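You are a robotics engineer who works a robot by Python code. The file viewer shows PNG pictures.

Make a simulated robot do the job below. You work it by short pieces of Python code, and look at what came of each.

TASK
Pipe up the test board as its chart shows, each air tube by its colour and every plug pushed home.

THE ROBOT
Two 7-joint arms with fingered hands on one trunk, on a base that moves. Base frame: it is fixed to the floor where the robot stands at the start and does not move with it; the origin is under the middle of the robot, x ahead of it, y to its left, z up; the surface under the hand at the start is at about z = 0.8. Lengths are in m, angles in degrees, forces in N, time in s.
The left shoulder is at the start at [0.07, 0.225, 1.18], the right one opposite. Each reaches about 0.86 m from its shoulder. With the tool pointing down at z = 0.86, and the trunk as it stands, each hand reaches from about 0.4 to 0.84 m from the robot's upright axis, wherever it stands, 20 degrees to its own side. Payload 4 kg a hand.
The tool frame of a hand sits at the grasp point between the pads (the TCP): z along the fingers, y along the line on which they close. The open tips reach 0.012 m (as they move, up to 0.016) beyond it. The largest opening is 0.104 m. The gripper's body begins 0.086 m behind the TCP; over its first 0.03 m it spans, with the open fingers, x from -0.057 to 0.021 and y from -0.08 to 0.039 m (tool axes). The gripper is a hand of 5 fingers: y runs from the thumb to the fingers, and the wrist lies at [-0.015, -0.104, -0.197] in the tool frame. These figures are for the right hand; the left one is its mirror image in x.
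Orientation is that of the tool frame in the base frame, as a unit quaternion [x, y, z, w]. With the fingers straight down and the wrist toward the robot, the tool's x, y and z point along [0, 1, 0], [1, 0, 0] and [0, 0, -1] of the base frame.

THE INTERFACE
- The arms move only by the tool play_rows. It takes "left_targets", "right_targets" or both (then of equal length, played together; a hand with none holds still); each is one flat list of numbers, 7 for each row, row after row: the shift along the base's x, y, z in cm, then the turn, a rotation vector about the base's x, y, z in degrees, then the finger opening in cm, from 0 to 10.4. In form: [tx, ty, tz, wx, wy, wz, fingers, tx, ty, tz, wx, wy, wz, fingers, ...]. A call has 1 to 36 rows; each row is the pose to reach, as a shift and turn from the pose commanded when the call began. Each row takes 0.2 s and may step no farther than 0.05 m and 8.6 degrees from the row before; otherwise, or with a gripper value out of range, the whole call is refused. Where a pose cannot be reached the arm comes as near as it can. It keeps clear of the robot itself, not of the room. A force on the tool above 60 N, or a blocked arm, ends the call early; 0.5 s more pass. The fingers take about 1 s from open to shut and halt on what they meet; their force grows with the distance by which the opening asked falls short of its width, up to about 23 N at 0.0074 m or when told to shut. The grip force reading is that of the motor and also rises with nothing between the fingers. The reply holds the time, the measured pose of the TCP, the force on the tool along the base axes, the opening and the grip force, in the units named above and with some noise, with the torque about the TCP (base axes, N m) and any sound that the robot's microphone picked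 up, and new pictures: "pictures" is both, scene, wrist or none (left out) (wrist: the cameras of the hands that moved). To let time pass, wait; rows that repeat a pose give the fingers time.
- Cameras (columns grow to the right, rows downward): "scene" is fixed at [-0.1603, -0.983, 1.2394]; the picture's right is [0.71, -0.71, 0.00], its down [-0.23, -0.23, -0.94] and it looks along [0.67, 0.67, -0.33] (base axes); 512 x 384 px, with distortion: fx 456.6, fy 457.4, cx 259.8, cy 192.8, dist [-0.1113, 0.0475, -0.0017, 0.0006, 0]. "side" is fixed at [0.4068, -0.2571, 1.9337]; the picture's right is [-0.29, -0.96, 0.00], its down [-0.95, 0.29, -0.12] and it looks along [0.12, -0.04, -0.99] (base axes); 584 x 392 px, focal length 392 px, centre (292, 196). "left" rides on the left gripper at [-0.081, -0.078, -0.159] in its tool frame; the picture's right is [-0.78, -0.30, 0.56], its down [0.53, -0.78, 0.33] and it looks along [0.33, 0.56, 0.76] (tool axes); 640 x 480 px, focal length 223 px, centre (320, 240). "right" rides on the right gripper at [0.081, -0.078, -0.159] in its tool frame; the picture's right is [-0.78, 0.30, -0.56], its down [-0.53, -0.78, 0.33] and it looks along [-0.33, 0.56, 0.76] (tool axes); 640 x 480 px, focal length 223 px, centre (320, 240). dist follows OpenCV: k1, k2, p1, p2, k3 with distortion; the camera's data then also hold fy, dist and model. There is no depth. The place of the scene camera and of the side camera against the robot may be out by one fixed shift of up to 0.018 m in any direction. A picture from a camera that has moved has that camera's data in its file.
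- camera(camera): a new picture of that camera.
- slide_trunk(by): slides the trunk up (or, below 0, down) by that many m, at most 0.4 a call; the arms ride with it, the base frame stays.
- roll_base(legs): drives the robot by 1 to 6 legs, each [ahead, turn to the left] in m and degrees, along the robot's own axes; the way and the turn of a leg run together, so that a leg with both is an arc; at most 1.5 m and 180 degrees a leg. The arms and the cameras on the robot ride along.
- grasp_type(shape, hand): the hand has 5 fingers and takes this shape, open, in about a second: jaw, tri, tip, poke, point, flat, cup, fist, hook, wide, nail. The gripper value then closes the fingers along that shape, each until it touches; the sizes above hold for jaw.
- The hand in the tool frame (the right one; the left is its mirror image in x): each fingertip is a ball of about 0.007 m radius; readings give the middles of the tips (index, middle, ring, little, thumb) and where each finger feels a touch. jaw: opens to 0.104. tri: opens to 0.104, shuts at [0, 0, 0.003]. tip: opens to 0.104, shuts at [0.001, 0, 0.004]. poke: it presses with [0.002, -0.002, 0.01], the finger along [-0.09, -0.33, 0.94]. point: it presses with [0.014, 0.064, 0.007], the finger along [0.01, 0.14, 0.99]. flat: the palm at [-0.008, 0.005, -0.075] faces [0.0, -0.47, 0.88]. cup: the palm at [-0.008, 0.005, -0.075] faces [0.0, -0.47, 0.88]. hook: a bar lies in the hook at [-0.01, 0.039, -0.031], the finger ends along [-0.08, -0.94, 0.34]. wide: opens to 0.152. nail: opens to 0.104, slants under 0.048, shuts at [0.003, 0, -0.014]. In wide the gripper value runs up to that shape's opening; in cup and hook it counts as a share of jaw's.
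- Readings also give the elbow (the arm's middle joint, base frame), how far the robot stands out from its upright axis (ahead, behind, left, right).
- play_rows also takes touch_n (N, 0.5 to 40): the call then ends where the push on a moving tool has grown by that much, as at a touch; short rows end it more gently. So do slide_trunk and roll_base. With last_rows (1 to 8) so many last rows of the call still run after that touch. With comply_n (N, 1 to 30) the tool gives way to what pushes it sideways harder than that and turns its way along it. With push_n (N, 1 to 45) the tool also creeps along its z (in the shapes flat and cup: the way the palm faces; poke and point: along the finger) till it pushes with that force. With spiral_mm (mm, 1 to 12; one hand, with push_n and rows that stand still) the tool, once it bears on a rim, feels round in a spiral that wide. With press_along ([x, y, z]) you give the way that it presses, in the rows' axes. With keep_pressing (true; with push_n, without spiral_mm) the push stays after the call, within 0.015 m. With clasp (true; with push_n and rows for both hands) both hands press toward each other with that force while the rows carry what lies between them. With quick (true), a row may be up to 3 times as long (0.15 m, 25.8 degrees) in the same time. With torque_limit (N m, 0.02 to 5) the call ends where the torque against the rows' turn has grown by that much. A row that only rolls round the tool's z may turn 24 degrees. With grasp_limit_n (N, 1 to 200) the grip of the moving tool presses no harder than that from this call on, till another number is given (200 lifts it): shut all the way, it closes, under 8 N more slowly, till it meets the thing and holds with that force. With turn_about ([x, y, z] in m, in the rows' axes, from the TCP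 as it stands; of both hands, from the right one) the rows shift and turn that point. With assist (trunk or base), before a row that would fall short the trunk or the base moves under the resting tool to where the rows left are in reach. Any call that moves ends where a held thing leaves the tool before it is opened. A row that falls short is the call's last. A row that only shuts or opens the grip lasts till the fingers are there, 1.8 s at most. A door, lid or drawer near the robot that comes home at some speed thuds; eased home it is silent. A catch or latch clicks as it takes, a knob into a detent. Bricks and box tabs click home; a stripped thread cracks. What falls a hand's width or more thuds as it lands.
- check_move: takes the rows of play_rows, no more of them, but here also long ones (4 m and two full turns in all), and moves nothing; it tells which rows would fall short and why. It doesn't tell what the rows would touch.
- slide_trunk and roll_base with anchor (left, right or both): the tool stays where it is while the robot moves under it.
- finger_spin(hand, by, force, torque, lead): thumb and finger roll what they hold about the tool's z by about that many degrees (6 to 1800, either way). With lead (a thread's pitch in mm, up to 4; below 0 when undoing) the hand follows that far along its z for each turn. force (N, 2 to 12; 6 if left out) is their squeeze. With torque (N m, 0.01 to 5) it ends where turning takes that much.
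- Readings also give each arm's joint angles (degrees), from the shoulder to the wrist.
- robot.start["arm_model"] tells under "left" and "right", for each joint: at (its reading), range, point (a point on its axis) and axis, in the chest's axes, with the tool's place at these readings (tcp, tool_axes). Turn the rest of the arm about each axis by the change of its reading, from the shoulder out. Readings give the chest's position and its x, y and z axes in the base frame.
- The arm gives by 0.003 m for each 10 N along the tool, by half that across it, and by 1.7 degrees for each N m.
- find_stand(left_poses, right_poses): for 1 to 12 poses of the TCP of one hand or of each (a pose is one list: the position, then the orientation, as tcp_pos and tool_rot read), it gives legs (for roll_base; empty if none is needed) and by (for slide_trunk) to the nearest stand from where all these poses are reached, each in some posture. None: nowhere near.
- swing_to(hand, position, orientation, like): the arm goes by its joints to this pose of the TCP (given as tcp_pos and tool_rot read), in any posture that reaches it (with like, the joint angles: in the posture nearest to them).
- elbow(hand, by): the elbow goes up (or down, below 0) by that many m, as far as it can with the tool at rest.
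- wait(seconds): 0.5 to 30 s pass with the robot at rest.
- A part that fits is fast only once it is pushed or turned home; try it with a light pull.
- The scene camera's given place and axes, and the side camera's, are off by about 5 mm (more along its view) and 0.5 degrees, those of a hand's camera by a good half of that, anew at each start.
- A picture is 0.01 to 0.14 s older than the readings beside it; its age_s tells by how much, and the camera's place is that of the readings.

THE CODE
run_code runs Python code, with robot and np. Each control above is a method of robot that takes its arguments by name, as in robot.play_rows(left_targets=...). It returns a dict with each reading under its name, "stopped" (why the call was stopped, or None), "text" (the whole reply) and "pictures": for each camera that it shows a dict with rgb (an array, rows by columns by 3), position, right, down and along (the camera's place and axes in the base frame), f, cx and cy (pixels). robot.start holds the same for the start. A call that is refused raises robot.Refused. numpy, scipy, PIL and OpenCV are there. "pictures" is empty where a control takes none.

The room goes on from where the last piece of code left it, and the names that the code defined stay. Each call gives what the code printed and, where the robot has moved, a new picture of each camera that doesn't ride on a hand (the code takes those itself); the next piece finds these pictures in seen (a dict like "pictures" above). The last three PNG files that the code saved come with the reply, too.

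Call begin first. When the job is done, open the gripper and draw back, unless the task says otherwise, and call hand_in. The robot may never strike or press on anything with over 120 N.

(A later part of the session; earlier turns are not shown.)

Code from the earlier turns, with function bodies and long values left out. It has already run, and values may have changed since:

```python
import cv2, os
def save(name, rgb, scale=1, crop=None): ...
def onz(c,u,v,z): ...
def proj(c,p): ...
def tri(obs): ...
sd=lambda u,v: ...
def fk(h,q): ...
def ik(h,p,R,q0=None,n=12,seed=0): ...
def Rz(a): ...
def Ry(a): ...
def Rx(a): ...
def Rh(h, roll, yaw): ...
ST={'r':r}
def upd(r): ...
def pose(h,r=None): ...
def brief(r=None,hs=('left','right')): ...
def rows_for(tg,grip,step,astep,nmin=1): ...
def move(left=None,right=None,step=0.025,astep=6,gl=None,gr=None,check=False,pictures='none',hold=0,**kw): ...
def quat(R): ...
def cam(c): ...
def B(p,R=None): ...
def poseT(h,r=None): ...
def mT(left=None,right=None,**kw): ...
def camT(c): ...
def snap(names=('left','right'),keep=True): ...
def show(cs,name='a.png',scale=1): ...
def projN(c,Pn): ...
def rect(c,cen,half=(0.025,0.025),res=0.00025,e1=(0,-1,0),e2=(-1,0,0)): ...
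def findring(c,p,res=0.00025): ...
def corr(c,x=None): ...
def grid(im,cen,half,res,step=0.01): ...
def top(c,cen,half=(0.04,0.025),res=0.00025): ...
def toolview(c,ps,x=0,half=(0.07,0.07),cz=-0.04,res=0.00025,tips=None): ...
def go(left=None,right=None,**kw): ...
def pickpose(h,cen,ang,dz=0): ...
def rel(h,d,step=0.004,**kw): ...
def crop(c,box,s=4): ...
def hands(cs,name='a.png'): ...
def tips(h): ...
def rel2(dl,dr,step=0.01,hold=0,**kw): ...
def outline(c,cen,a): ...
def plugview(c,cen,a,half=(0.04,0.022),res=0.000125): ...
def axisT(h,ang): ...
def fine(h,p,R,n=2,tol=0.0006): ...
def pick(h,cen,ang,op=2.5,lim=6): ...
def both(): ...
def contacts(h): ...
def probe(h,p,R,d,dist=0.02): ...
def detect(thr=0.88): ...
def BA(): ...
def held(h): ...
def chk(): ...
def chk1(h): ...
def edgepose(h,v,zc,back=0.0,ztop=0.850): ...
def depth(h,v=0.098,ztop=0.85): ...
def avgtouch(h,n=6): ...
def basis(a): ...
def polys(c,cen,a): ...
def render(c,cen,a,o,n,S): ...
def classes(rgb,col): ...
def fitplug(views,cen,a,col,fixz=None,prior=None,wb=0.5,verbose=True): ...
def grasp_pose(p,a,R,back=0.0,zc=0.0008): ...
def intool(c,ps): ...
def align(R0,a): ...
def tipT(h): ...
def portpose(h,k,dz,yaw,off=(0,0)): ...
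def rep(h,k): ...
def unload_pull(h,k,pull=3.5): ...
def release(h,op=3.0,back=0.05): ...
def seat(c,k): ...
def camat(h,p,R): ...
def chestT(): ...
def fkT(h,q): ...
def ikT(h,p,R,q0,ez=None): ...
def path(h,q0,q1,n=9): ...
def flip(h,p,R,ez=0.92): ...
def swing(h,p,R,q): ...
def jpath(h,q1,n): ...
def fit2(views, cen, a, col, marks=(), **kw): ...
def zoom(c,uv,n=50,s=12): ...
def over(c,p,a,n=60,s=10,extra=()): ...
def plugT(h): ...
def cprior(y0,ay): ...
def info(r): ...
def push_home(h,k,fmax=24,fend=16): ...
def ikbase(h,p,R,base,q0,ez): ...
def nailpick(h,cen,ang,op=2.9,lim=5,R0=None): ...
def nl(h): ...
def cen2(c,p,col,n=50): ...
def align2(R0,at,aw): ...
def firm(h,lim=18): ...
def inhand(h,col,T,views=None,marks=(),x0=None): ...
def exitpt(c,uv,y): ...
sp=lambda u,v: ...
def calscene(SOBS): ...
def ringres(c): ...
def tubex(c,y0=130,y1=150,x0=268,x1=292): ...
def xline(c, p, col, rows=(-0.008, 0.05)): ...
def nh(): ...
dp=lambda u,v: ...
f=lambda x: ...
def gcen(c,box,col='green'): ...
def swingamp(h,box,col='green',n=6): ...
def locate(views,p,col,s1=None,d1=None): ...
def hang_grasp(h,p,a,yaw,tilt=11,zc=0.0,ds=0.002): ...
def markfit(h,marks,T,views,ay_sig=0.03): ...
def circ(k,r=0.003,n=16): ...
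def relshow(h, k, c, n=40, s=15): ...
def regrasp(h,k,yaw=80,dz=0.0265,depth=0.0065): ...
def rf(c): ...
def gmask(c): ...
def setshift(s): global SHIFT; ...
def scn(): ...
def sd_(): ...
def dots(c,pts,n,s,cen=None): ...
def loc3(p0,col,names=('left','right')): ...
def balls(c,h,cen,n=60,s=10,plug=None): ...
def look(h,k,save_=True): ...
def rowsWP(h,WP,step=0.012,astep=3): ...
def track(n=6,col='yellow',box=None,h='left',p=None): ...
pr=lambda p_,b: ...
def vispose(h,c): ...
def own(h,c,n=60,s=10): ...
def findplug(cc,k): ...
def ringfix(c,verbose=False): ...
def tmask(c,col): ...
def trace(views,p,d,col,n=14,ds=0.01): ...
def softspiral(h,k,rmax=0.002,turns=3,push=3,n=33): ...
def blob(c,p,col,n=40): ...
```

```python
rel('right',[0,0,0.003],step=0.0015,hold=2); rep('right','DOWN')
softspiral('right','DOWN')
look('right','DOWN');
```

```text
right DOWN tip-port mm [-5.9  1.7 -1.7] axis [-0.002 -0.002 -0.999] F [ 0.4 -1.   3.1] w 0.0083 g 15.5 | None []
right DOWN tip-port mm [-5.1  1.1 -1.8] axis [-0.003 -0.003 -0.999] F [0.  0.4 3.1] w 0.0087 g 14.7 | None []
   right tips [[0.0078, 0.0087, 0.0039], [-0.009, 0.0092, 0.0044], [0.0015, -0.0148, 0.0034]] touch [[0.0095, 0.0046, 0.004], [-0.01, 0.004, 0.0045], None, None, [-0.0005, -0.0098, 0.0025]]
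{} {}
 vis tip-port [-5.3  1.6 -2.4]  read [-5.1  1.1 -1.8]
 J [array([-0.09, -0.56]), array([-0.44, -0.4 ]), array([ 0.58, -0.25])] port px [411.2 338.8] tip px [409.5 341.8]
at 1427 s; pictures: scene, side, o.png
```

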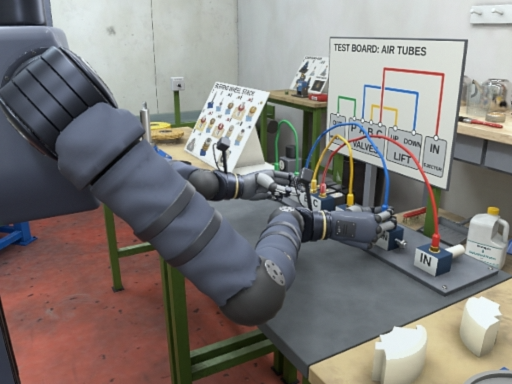

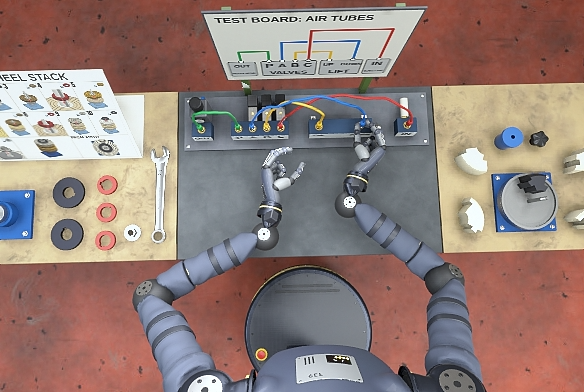

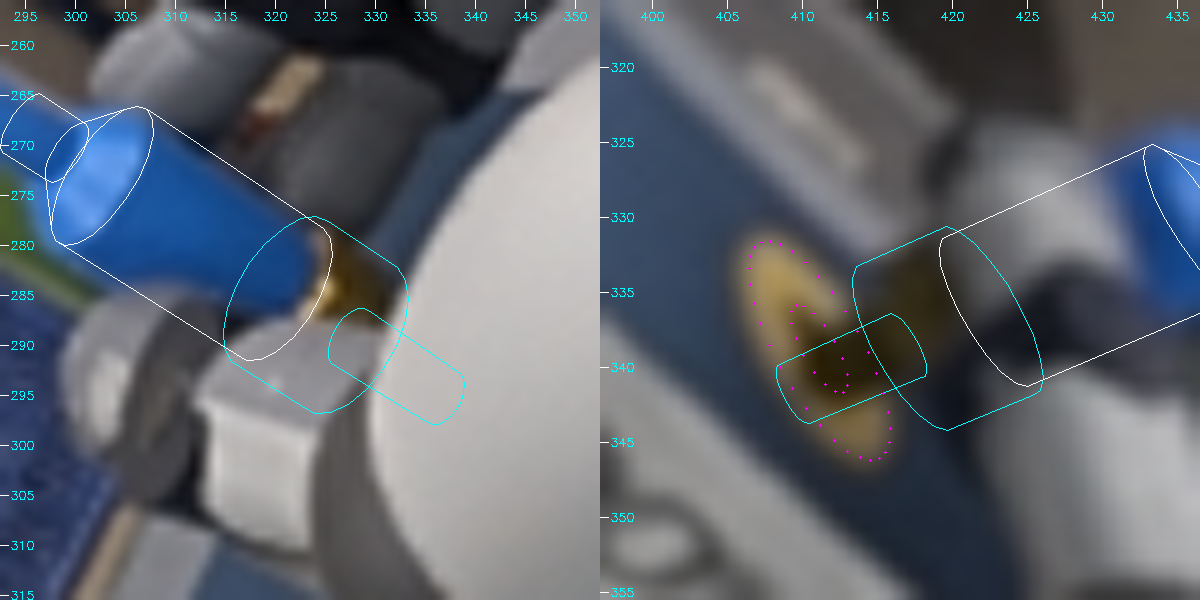

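```python
def avgpic(cam,n=8):
    cs=[snap([cam],keep=False)[0] for i in range(n)]
    c=dict(cs[-1]); c['rgb']=np.mean([x['rgb'].astype(float) for x in cs],0)
    return c,cs
def crop(c,ctr,w=24,s=25,gam=0.6):
    x0=int(ctr[0]-w/2); y0=int(ctr[1]-w/2)
    a=c['rgb'][y0:y0+w,x0:x0+w].astype(np.float32)
    a=cv2.resize(a,None,fx=s,fy=s,interpolation=cv2.INTER_LANCZOS4); a=(np.clip(a/255,0,1)**gam*255).astype(np.uint8).copy()
    for i in range(0,w,2):
        cv2.putText(a,str(x0+i),(int((i+0.5)*s)-12,12),0,0.4,(255,255,255)); cv2.line(a,(int((i+0.5)*s),14),(int((i+0.5)*s),22),(255,255,255))
        cv2.putText(a,str(y0+i),(10,int((i+0.5)*s)+4),0,0.4,(255,255,255)); cv2.line(a,(0,int((i+0.5)*s)),(8,int((i+0.5)*s)),(255,255,255))
    return a
c0,_=avgpic('left')
rel('right',[0,0,0.007],step=0.002,hold=2); rep('right','DOWN'); tips('right')
c1,_=avgpic('left')
save('a.png',np.hstack([crop(c0,(414,338)),crop(c1,(414,338))]))
look('right','DOWN');
```

```text
right DOWN tip-port mm [-4.7  1.2  3.9] axis [-0.005 -0.    -0.999] F [-0.4 -0.3  0. ] w 0.0087 g 14.8 | None []
   right tips [[0.0078, 0.0087, 0.0039], [-0.009, 0.0092, 0.0044], [-0.0008, -0.0148, 0.0028]] touch [[0.0083, 0.0051, 0.0039], [-0.0094, 0.0047, 0.0035], None, None, [-0.0003, -0.0102, 0.0032]]
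{} {}
 vis tip-port [-4.7  2.   3. ]  read [-4.7  1.2  3.9]
 J [array([-0.09, -0.56]), array([-0.44, -0.41]), array([ 0.58, -0.25])] port px [411.7 338.7] tip px [413.  339.8]
at 1428 s; pictures: scene, side, a.png, o.png
```

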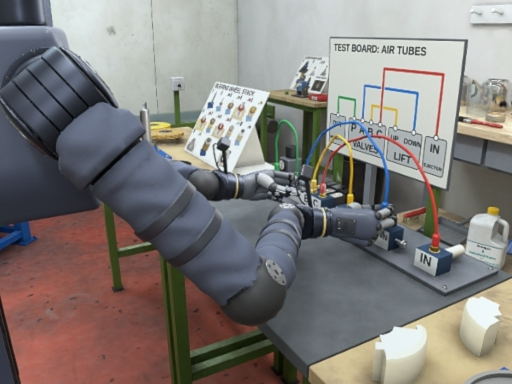

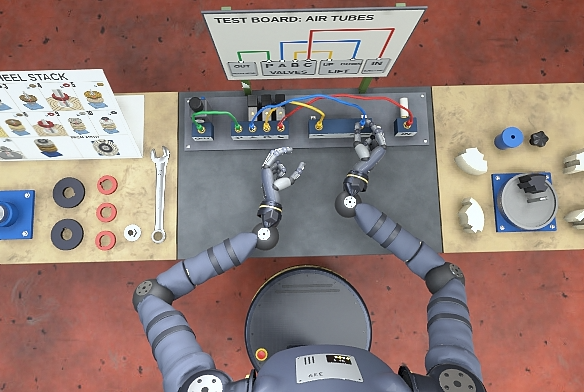

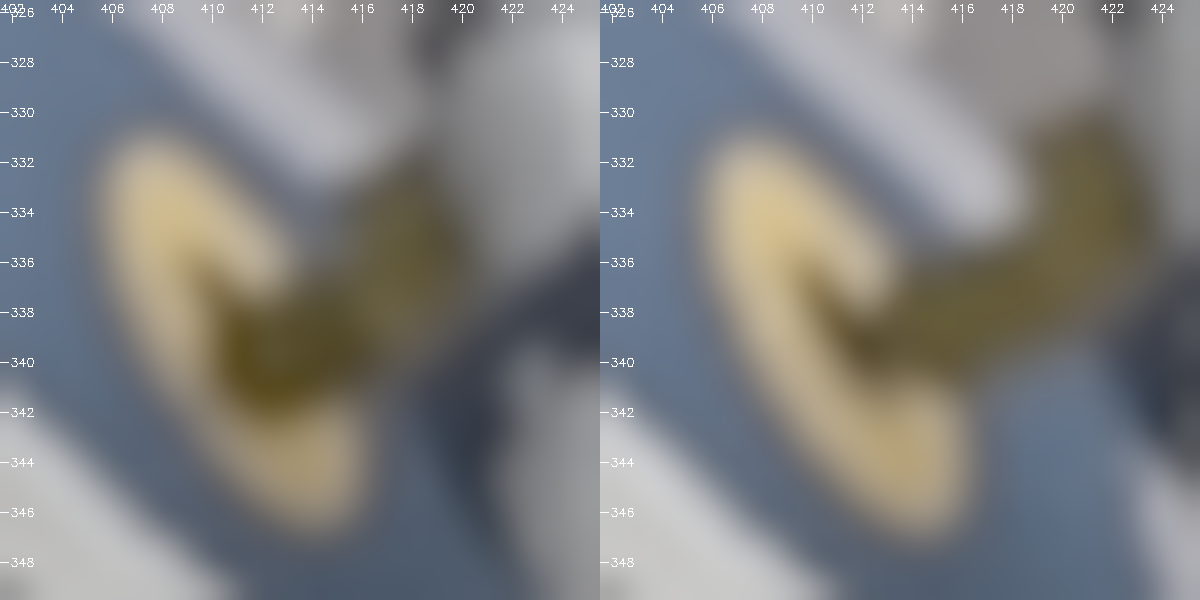

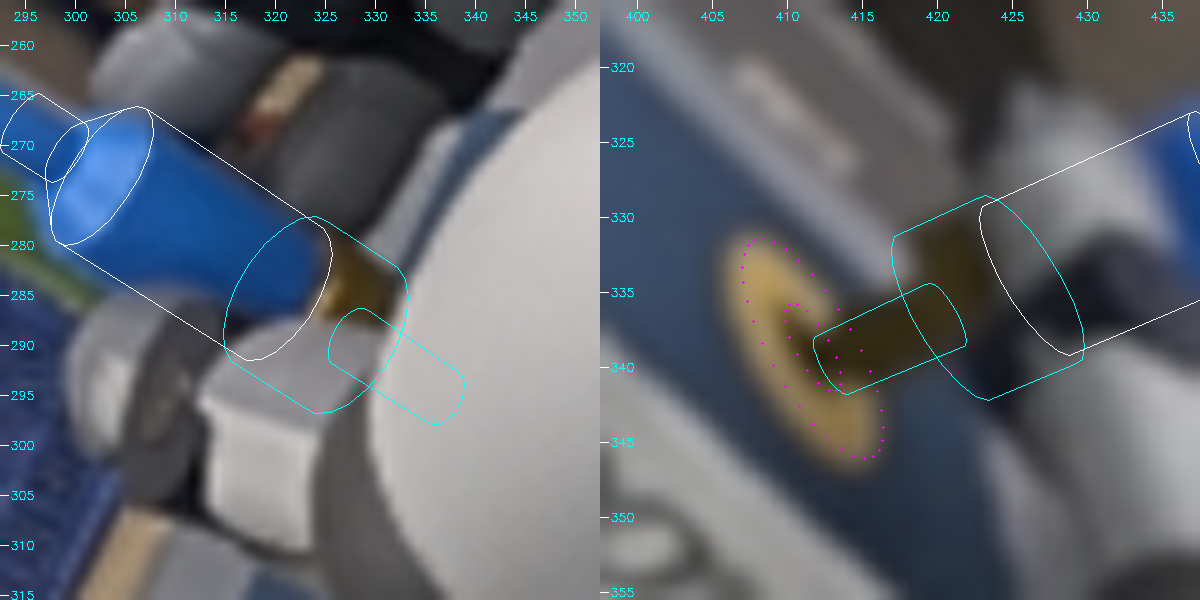

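```python
rel('right',[0.003,-0.0005,0],step=0.0015,hold=2); rep('right','DOWN')
c1,_=avgpic('left',5)
rel('right',[0,0,-0.012],step=0.0012,touch_n=2.5); rep('right','DOWN')
rel('right',[0,0,0],hold=6,push_n=3.5,press_along=[0,0,-1]); rep('right','DOWN'); tips('right')
c0,_=avgpic('left',5)
save('a.png',np.hstack([crop(c0,(414,338)),crop(c1,(414,338))]))
look('right','DOWN');
```

```text
right DOWN tip-port mm [-2.5  0.9  3.7] axis [-0.004 -0.003 -0.999] F [-0.1 -0.2 -0.2] w 0.0087 g 15.0 | None []
right DOWN tip-port mm [-2.1  0.5 -3.8] axis [-0.004 -0.003 -0.999] F [ 0.4 -0.7 -0.5] w 0.0084 g 15.1 | stopped in row 9 (right hand): the force on the tool changed by as much as was asked; the commanded pose now lies on the row's line, as far along as the tool got []
right DOWN tip-port mm [-2.2  0.4 -5.6] axis [-0.001 -0.004 -0.999] F [ 0.7 -1.9  2.2] w 0.0083 g 15.3 | None []
   right tips [[0.0092, 0.0086, 0.0052], [-0.0073, 0.0104, 0.0034], [0.0002, -0.0146, 0.0027]] touch [[0.009, 0.0036, 0.0033], [-0.0076, 0.0043, 0.0036], None, None, [0.0013, -0.0108, 0.0027]]
{} {}
 vis tip-port [-1.5  0.5 -7.6]  read [-2.2  0.4 -5.6]
 J [array([-0.09, -0.56]), array([-0.44, -0.41]), array([ 0.58, -0.25])] port px [411.5 338.5] tip px [407.1 341.1]
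at 1433 s; pictures: scene, side, a.png, o.png
```

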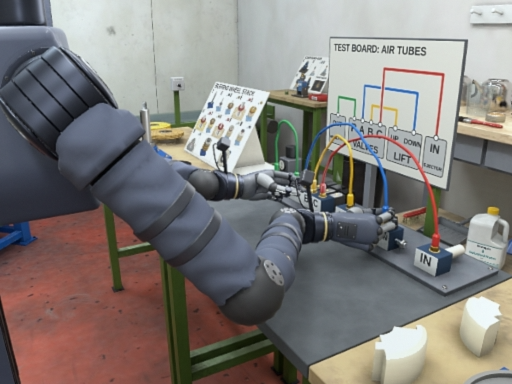

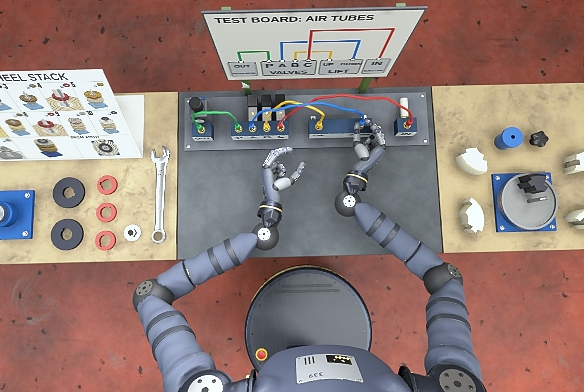

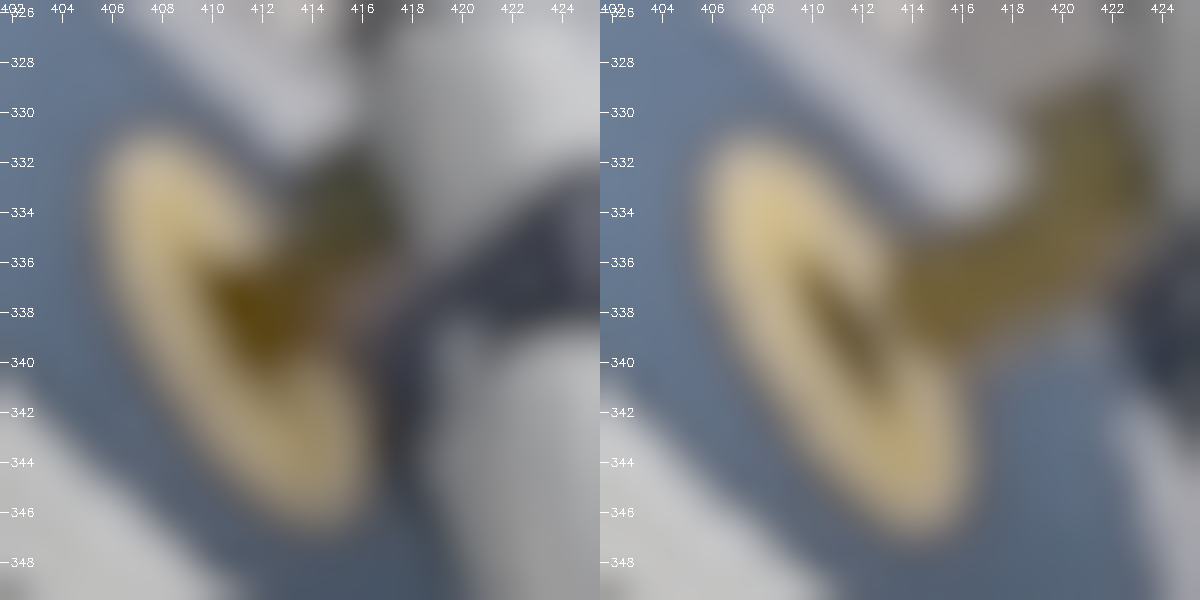

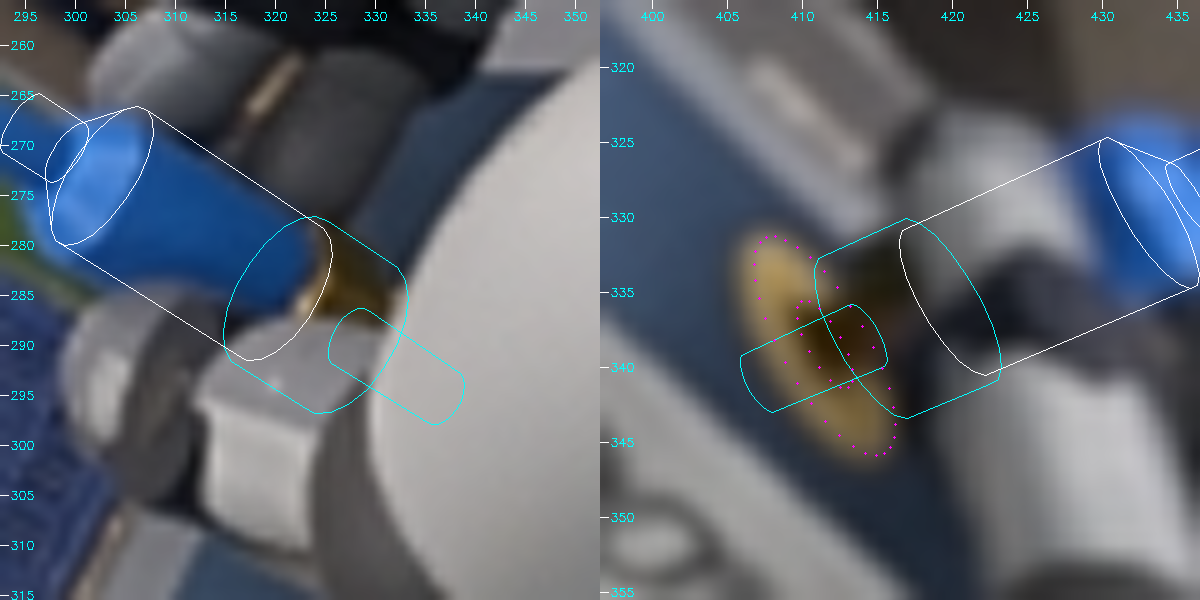

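```python
rel('right',[0.0003,-0.0008,0],hold=2); rep('right','DOWN')
for i in range(5):
    r=rel('right',[0,0,-0.0015],hold=2); rep('right','DOWN')
    if r['right_mean force'][2]>6.5: break
tips('right')
look('right','DOWN');
```

```text
right DOWN tip-port mm [-2.2  1.  -6.2] axis [-0.003 -0.003 -0.999] F [ 1.  -1.8  1.9] w 0.0084 g 15.1 | None []
right DOWN tip-port mm [-1.3  0.1 -6.3] axis [ 0.    -0.003 -0.999] F [ 0.4 -1.7  3.2] w 0.0085 g 14.7 | None []
right DOWN tip-port mm [-1.7  0.  -6.9] axis [ 0.    -0.003 -0.999] F [ 0.7 -2.1  4.5] w 0.0085 g 15.1 | None []
right DOWN tip-port mm [-2.1 -0.2 -7.4] axis [ 0.    -0.003 -0.999] F [ 0.7 -2.5  5.5] w 0.0085 g 15.0 | None []
right DOWN tip-port mm [-2.5 -1.3 -9.9] axis [ 0.    -0.003 -0.999] F [ 0.5 -2.5  5.4] w 0.0083 g 14.7 | None []
right DOWN tip-port mm [ -2.4  -1.5 -10.4] axis [ 0.002 -0.003 -0.999] F [ 0.3 -1.8  6.7] w 0.0082 g 15.2 | None []
   right tips [[0.0092, 0.0086, 0.0052], [-0.0073, 0.0104, 0.0034], [0.002, -0.0148, 0.0029]] touch [[0.0098, 0.0052, 0.0048], [-0.0067, 0.0043, 0.0039], None, None, [0.0021, -0.011, 0.0031]]
{} {'A': array([0.3, 1.2])}
 vis tip-port [ -1.1  -1.1 -11.5]  read [ -2.4  -1.5 -10.4]
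 J [array([-0.09, -0.56]), array([-0.44, -0.41]), array([ 0.58, -0.25])] port px [411.5 338.5] tip px [405.5 342.5]
at 1437 s; pictures: scene, side, o.png
```

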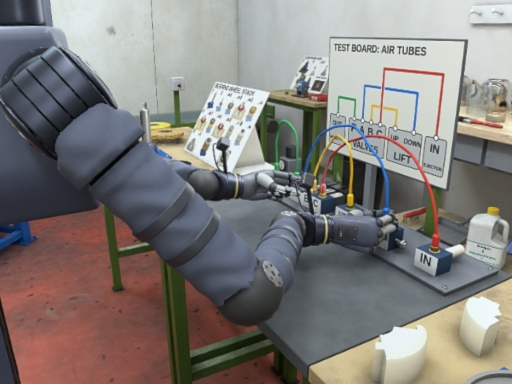

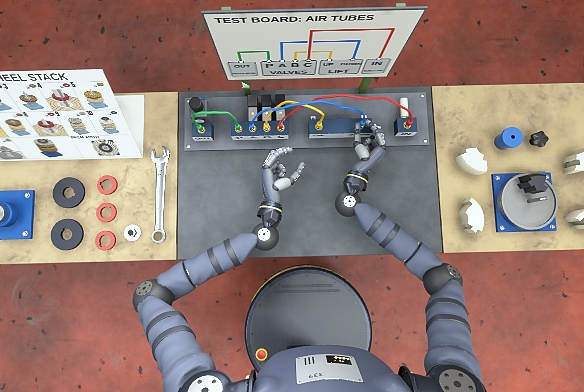

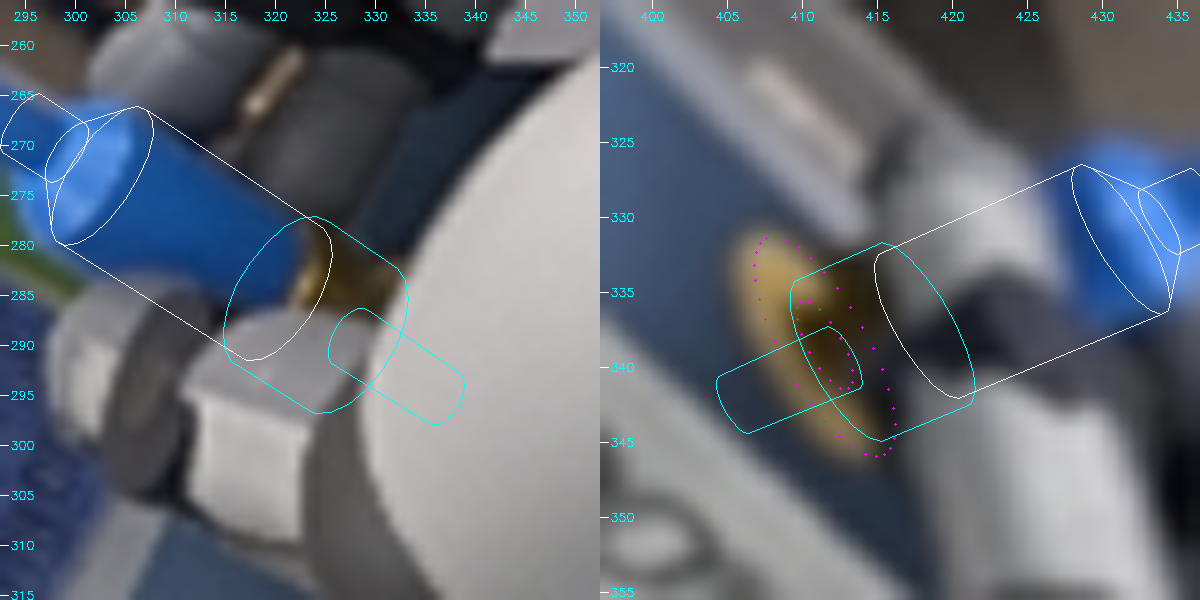

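```python
rel('right',[0,0,0],hold=3,grasp_limit_n=21); rep('right','DOWN'); tips('right')
sn=push_home('right','DOWN'); print('snap',sn)
look('right','DOWN');
```

```text
right DOWN tip-port mm [ -2.1  -1.3 -11.3] axis [ 0.     0.002 -0.999] F [ 1.  -3.   5.9] w 0.0084 g 21.2 | None []
   right tips [[0.0074, 0.0087, 0.0049], [-0.0103, 0.0089, 0.004], [0.0029, -0.0157, 0.0029]] touch [[0.0071, 0.005, 0.0036], [-0.0096, 0.0043, 0.0041], None, None, [0.003, -0.0099, 0.0034]]
right DOWN tip-port mm [ -0.4  -0.3 -12.1] axis [ 0.004 -0.001 -0.999] F [ 1.  -3.   7.8] w 0.0079 g 21.2 | None []
right DOWN tip-port mm [ -0.9  -0.  -12.5] axis [ 0.006  0.001 -0.999] F [ 1.  -2.4  9.1] w 0.0079 g 20.9 | None []
right DOWN tip-port mm [ -1.8   1.1 -13.5] axis [ 0.009  0.002 -0.999] F [ 1.  -2.  11.4] w 0.0079 g 21.2 | None []
right DOWN tip-port mm [ -1.2  -0.2 -13.9] axis [ 0.01   0.004 -0.999] F [ 0.6 -2.5 14.6] w 0.0079 g 21.0 | None []
right DOWN tip-port mm [ -2.3   1.5 -15.9] axis [ 0.007  0.006 -0.999] F [ 0.9 -2.2 12.4] w 0.0073 g 20.6 | None []
right DOWN tip-port mm [ -2.2   1.1 -16.3] axis [ 0.011  0.004 -0.999] F [ 1.  -2.3 15.4] w 0.0073 g 20.9 | None []
right DOWN tip-port mm [ -2.8   0.7 -16.8] axis [ 0.011  0.005 -0.999] F [ 0.8 -2.3 15. ] w 0.0073 g 20.5 | None []
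right DOWN tip-port mm [ -1.9   0.5 -17.8] axis [ 0.013  0.004 -0.999] F [ 0.6 -2.9 17.4] w 0.0074 g 21.1 | None []
right DOWN tip-port mm [ -1.8  -0.2 -19.1] axis [ 0.013  0.003 -0.999] F [-0.  -2.6 17.1] w 0.0066 g 21.1 | None []
right DOWN tip-port mm [ -1.7  -0.3 -19.5] axis [ 0.017  0.001 -0.999] F [ 0.5 -1.9 18.3] w 0.0065 g 21.1 | None []
right DOWN tip-port mm [ -2.3   0.3 -20.4] axis [ 0.017 -0.001 -0.999] F [-0.2 -3.2 20. ] w 0.0066 g 20.6 | None []
right DOWN tip-port mm [ -2.4   0.3 -20.6] axis [ 0.017 -0.001 -0.999] F [ 0.4 -2.9 21.6] w 0.0065 g 21.2 | None []
right DOWN tip-port mm [ -2.2   0.2 -20.9] axis [ 0.023 -0.002 -0.999] F [ 0.3 -2.9 22.4] w 0.0065 g 20.9 | None []
right DOWN tip-port mm [ -1.3   0.7 -21.2] axis [ 0.021 -0.001 -0.999] F [-0.5 -3.3 24.2] w 0.0065 g 20.4 | None []
   right tips [[0.0097, 0.01, 0.0056], [-0.0067, 0.0113, 0.0039], [0.0027, -0.0144, 0.0029]] touch [[0.0087, 0.0062, 0.0038], [-0.0075, 0.0075, 0.0041], None, None, [0.0029, -0.0092, 0.0026]]
snap False
{} {'A': array([-0.1, -0.2])}
 vis tip-port [ -2.4  -1.  -20.6]  read [ -1.3   0.7 -21.2]
 J [array([-0.09, -0.55]), array([-0.43, -0.4 ]), array([ 0.57, -0.25])] port px [409.4 337.5] tip px [398.6 344.3]
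at 1449 s; pictures: scene, side, o.png
```

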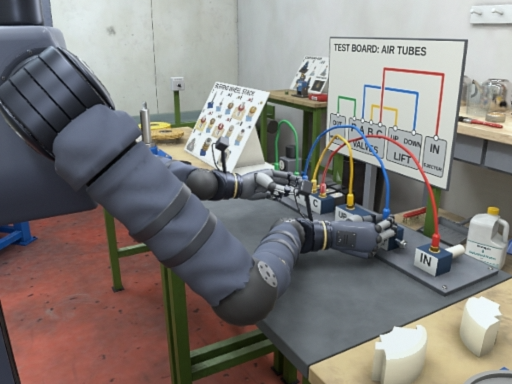

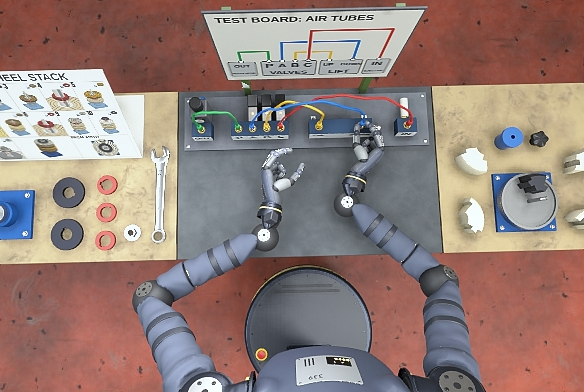

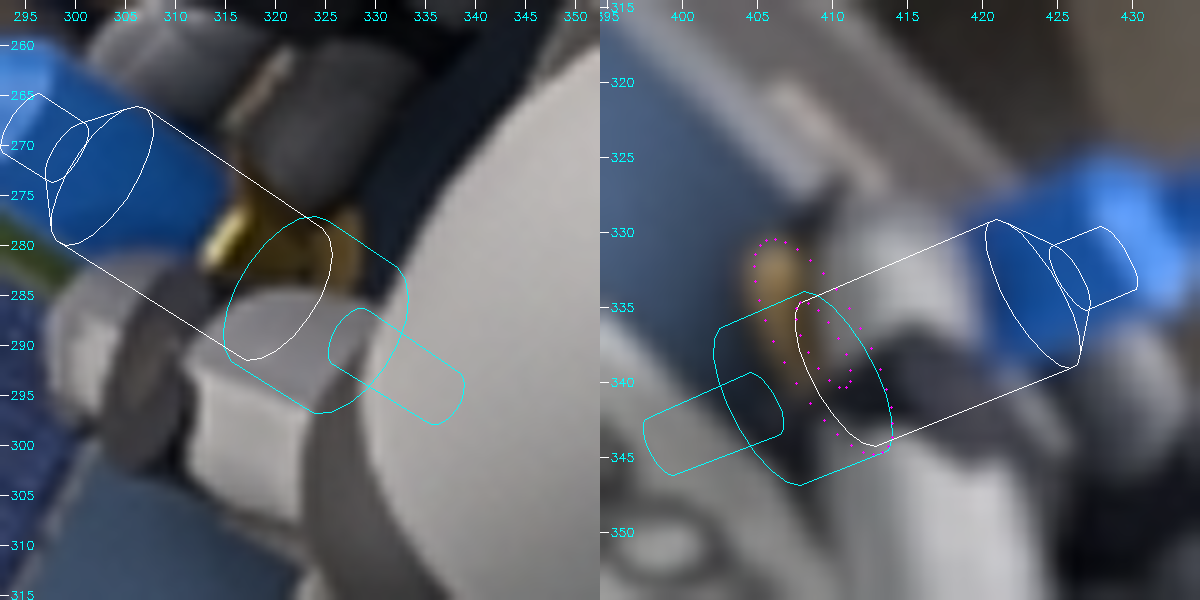

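```python
for i in range(12):
    F=ST['r'].get('right_mean force',ST['r']['right_wrist_force'])[2]
    if F<1.0: break
    r=rel('right',[0,0,min(0.004,max(0.0012,F*0.0004))],hold=2); rep('right','DOWN')
tips('right')
look('right','DOWN');
```

```text
right DOWN tip-port mm [ -1.3   0.7 -21. ] axis [ 0.02  -0.001 -0.999] F [-0.1 -2.7 20.8] w 0.0063 g 20.9 | None []
right DOWN tip-port mm [ -1.3   1.1 -20.6] axis [ 0.012 -0.003 -0.999] F [ 0.7 -2.1 14.2] w 0.0063 g 21.1 | None []
right DOWN tip-port mm [ -1.6   0.9 -18.8] axis [ 0.007 -0.    -0.999] F [ 0.8 -2.3  8.8] w 0.0064 g 21.1 | None []
right DOWN tip-port mm [ -1.5   1.  -18.6] axis [ 0.001 -0.    -0.999] F [ 1.2 -1.8  4.8] w 0.0075 g 20.5 | None []
right DOWN tip-port mm [ -1.5   0.9 -18.4] axis [-0.002  0.    -0.999] F [ 0.5 -1.8  1.6] w 0.0077 g 21.5 | None []
right DOWN tip-port mm [ -2.8   0.8 -19. ] axis [-0.005 -0.    -0.999] F [ 0.3 -1.1 -0.6] w 0.0076 g 20.9 | None []
   right tips [[0.0084, 0.0098, 0.0039], [-0.0068, 0.0108, 0.004], [0.0011, -0.0144, 0.0027]] touch [[0.0087, 0.0055, 0.0046], [-0.0085, 0.0057, 0.0037], None, None, [0.0022, -0.0082, 0.0031]]
{} {}
 vis tip-port [ -1.8   0.8 -20.2]  read [ -2.8   0.8 -19. ]
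 J [array([-0.09, -0.56]), array([-0.44, -0.4 ]), array([ 0.58, -0.25])] port px [412.2 337.9] tip px [400.6 343.6]
at 1454 s; pictures: scene, side, o.png
```

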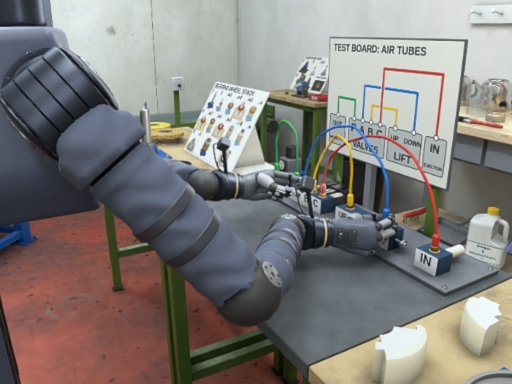

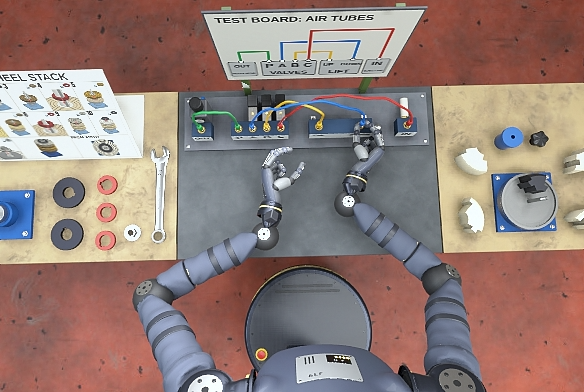

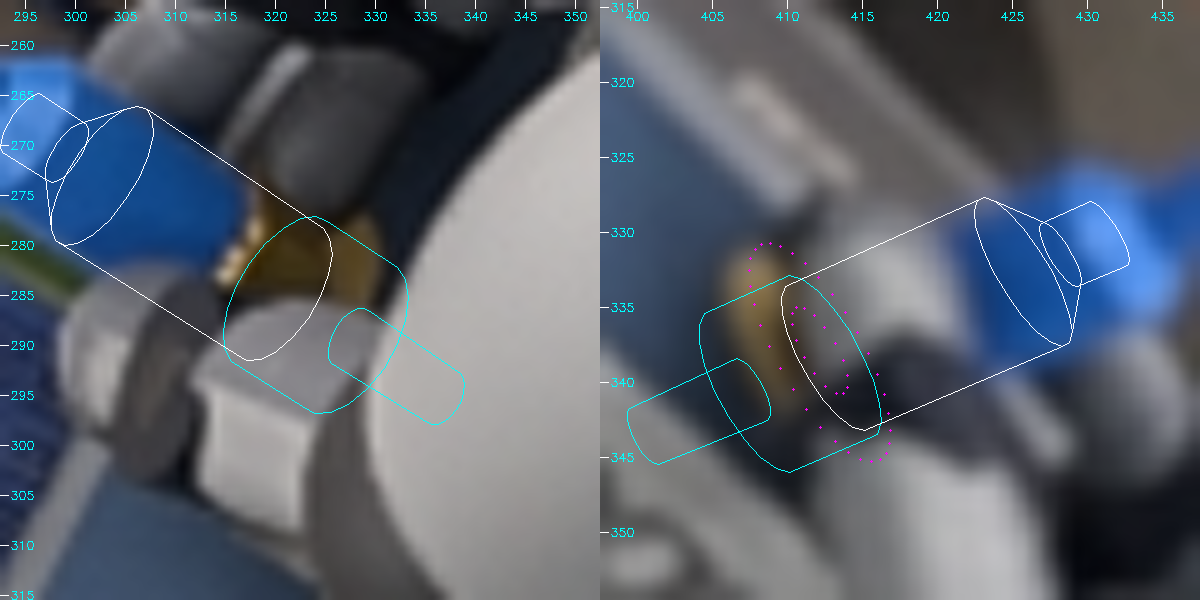

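```python
rel('right',[0,0,0],g=2.2,hold=2); rep('right','DOWN'); tips('right')
regrasp('right','DOWN',yaw=76,dz=0.0245,depth=0.0095)
look('right','DOWN');
```

```text
right DOWN tip-port mm [ -2.3   0.1 -18.3] axis [-0.002 -0.001 -0.999] F [0.  0.1 0.3] w 0.0228 g 0.0 | None []
   right tips [[0.0076, 0.0177, 0.0046], [-0.0091, 0.0176, 0.004], [-0.0001, -0.0193, 0.0036]] touch [None, [-0.0139, 0.0181, 0.0044], None, None, None]
t 1459.9 stopped None
  right pT [ 0.7705 -0.3462  0.8795] F [0.02, -0.18, -0.14] w 0.0224 g 0.1 q [ 36.  19. -60.  82. 136.  72.  -3.] elb [ 0.34 -0.52  0.92]
   right tips [[0.0076, 0.0177, 0.0046], [-0.0091, 0.0176, 0.004], [-0.0001, -0.0193, 0.0036]] touch None
(array([-0.0024, -0.0003,  0.0015]), array([-0.9924,  0.0089,  0.1229]))
{} {'A': array([0.1, 1.1])}
 vis tip-port [  0.3  -2.3 -10.9]  read [ 0.   0.  -9.5]
 J [array([-0.09, -0.56]), array([-0.44, -0.41]), array([ 0.58, -0.25])] port px [412.  338.3] tip px [406.8 341.8]
at 1460 s; pictures: scene, side, o.png
```

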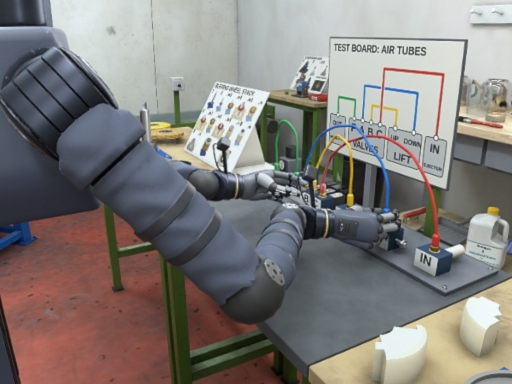

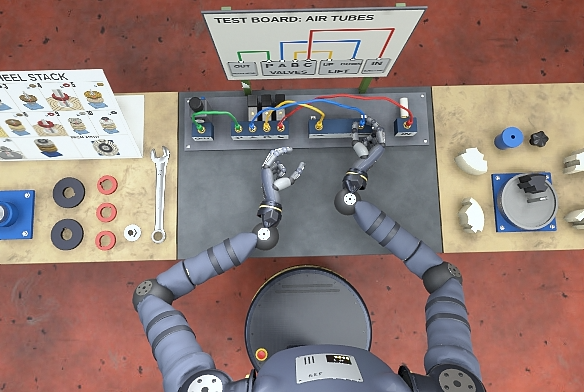

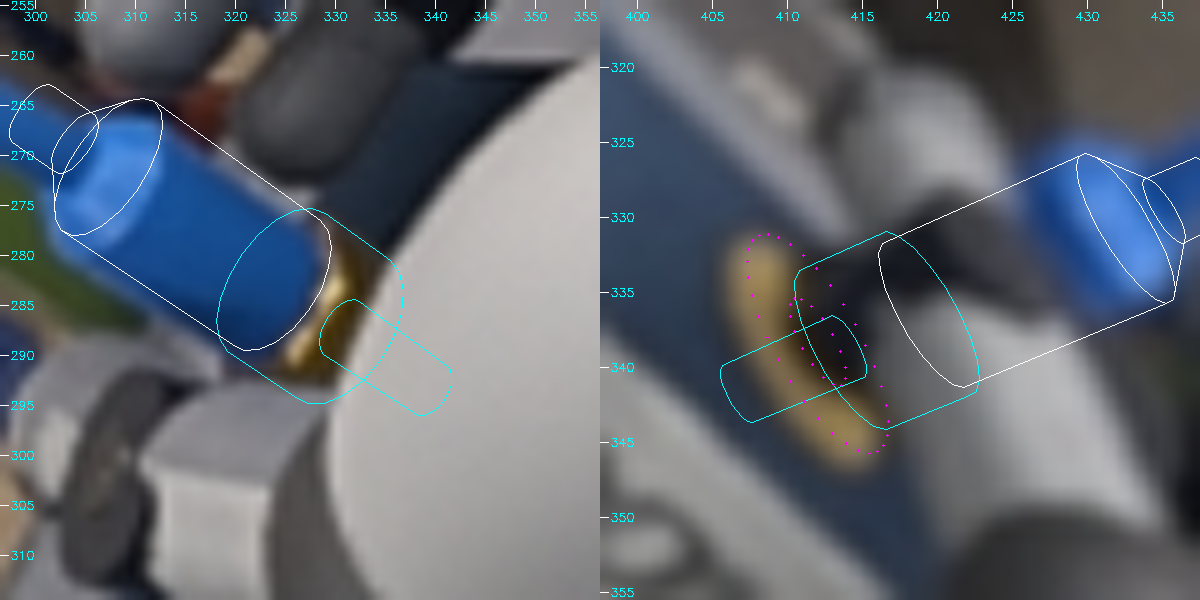

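```python
rel('right',[0,0.0012,0],hold=1)
rel('right',[0,0,0],g=0,hold=4,grasp_limit_n=5); rep('right','DOWN'); tips('right')
print(avgtouch('right'))
look('right','DOWN');
```

```text
right DOWN tip-port mm [ -0.7   0.9 -10. ] axis [ 0. -0. -1.] F [ 0.4 -1.1  0.4] w 0.0107 g 4.5 | None []
   right tips [[0.0092, 0.0109, 0.0052], [-0.0089, 0.0117, 0.0044], [-0.0002, -0.0142, 0.0034]] touch [[0.0075, 0.0054, 0.0044], [-0.0093, 0.0072, 0.0039], None, None, [0.0011, -0.0091, 0.0028]]
[[ 0.0077  0.006   0.0038]
 [-0.0091  0.007   0.0038]
 [ 0.0008 -0.0092  0.0032]]
{} {}
 vis tip-port [ -0.9  -0.8 -11.3]  read [ -0.7   1.  -10. ]
 J [array([-0.09, -0.56]), array([-0.44, -0.41]), array([ 0.58, -0.25])] port px [412.1 338.4] tip px [406.1 342. ]
at 1465 s; pictures: scene, side, o.png
```

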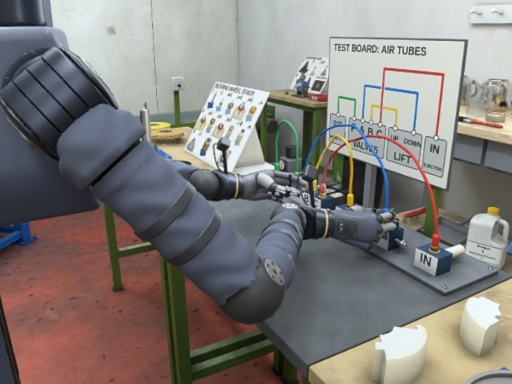

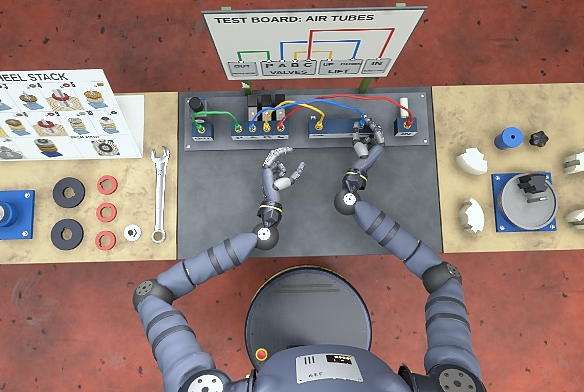

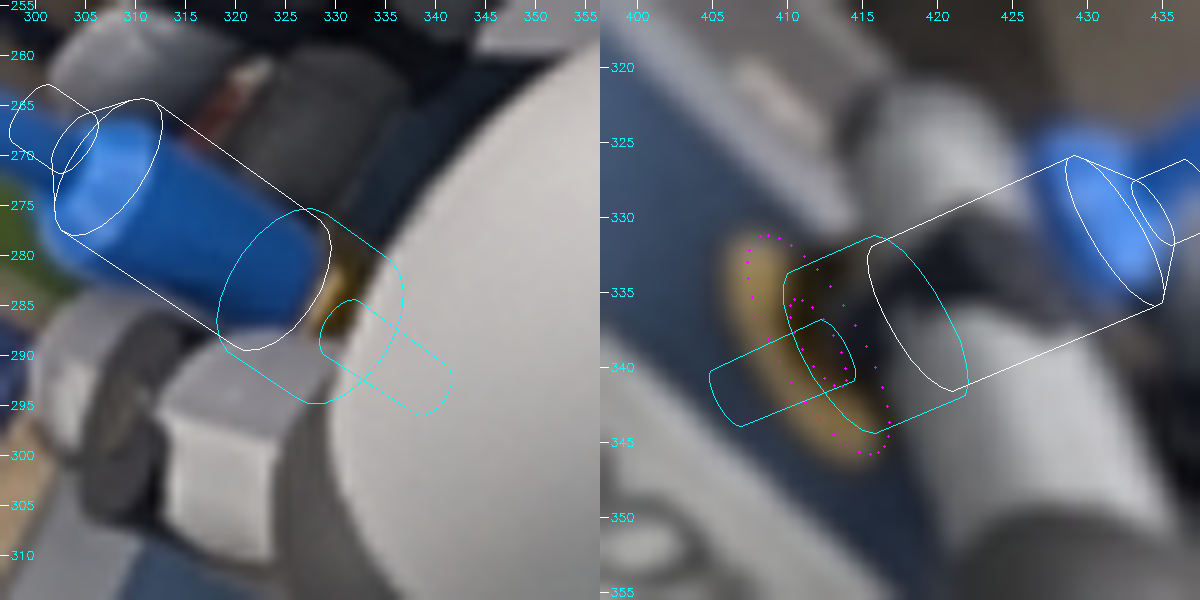

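```python
rel('right',[0,-0.0005,0],hold=3,grasp_limit_n=12); rep('right','DOWN'); tips('right')
rel('right',[0,0,0],hold=3,grasp_limit_n=23); rep('right','DOWN'); tips('right')
sn=push_home('right','DOWN',fmax=21); print('snap',sn)
look('right','DOWN');
```

```text
right DOWN tip-port mm [-0.5  0.9 -9.8] axis [ 0.  0. -1.] F [ 0.4 -1.3 -0. ] w 0.0097 g 12.2 | None []
   right tips [[0.0087, 0.0108, 0.004], [-0.0089, 0.0117, 0.0044], [0.0007, -0.0148, 0.0035]] touch [[0.0081, 0.0063, 0.0043], [-0.0088, 0.0077, 0.0048], None, None, [0.0009, -0.0087, 0.0032]]
right DOWN tip-port mm [ -0.5   0.9 -10. ] axis [ 0.  0. -1.] F [-0.3 -0.7 -0. ] w 0.0078 g 23.4 | None []
   right tips [[0.0087, 0.0108, 0.004], [-0.008, 0.011, 0.0044], [0.001, -0.0128, 0.0032]] touch [[0.0083, 0.0063, 0.0042], [-0.0075, 0.0071, 0.003], None, None, [0.0015, -0.0084, 0.003]]
right DOWN tip-port mm [ -0.6   1.  -10.2] axis [ 0.  0. -1.] F [ 0.9 -0.4  0. ] w 0.0077 g 23.2 | None []
right DOWN tip-port mm [ -0.3  -0.1 -11.6] axis [ 0.003 -0.002 -1.   ] F [ 1.3 -1.8  2.6] w 0.0077 g 23.0 | None []
right DOWN tip-port mm [ -0.1  -0.  -12. ] axis [ 0.008 -0.004 -1.   ] F [ 1.5 -1.7  5.6] w 0.0077 g 22.6 | None []
right DOWN tip-port mm [ -0.   -0.2 -12.1] axis [ 0.009 -0.005 -1.   ] F [ 0.8 -1.7  7.2] w 0.0077 g 23.0 | None []
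right DOWN tip-port mm [  1.1  -0.1 -11.8] axis [ 0.013 -0.001 -1.   ] F [ 1.1 -2.2  9.2] w 0.0077 g 22.8 | None []
right DOWN tip-port mm [  1.   -0.2 -12.2] axis [ 0.017 -0.003 -1.   ] F [ 1.2 -2.7 12.1] w 0.0077 g 23.1 | None []
right DOWN tip-port mm [  1.6   0.  -12.4] axis [ 0.017 -0.002 -1.   ] F [ 1.3 -2.6 14.1] w 0.0076 g 22.8 | None []
right DOWN tip-port mm [  1.4  -1.  -15.2] axis [ 0.017 -0.002 -1.   ] F [ 1.  -2.6 13.2] w 0.0079 g 22.7 | None ['heard: snap']
right DOWN tip-port mm [  0.1  -0.  -15.8] axis [ 0.017 -0.003 -1.   ] F [ 1.3 -2.6 12. ] w 0.0078 g 23.1 | None []
right DOWN tip-port mm [  0.2   0.2 -15.8] axis [ 0.017 -0.003 -1.   ] F [ 1.  -3.5 14.1] w 0.0078 g 23.1 | None []
right DOWN tip-port mm [  0.3   0.2 -15.7] axis [ 0.02  -0.002 -1.   ] F [ 1.4 -2.8 17.1] w 0.0078 g 23.4 | None []
   right tips [[0.0066, 0.0122, 0.0051], [-0.0097, 0.0122, 0.004], [0.0013, -0.0118, 0.0027]] touch [[0.0072, 0.007, 0.0037], [-0.0101, 0.0079, 0.0049], None, None, [0.0008, -0.0075, 0.0028]]
snap True
{} {}
 vis tip-port [  2.1  -1.1 -16.5]  read [  0.3   0.2 -15.7]
 J [array([-0.09, -0.56]), array([-0.44, -0.4 ]), array([ 0.57, -0.25])] port px [410.5 338.5] tip px [401.6 341.8]
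at 1476 s; pictures: scene, side, o.png
```

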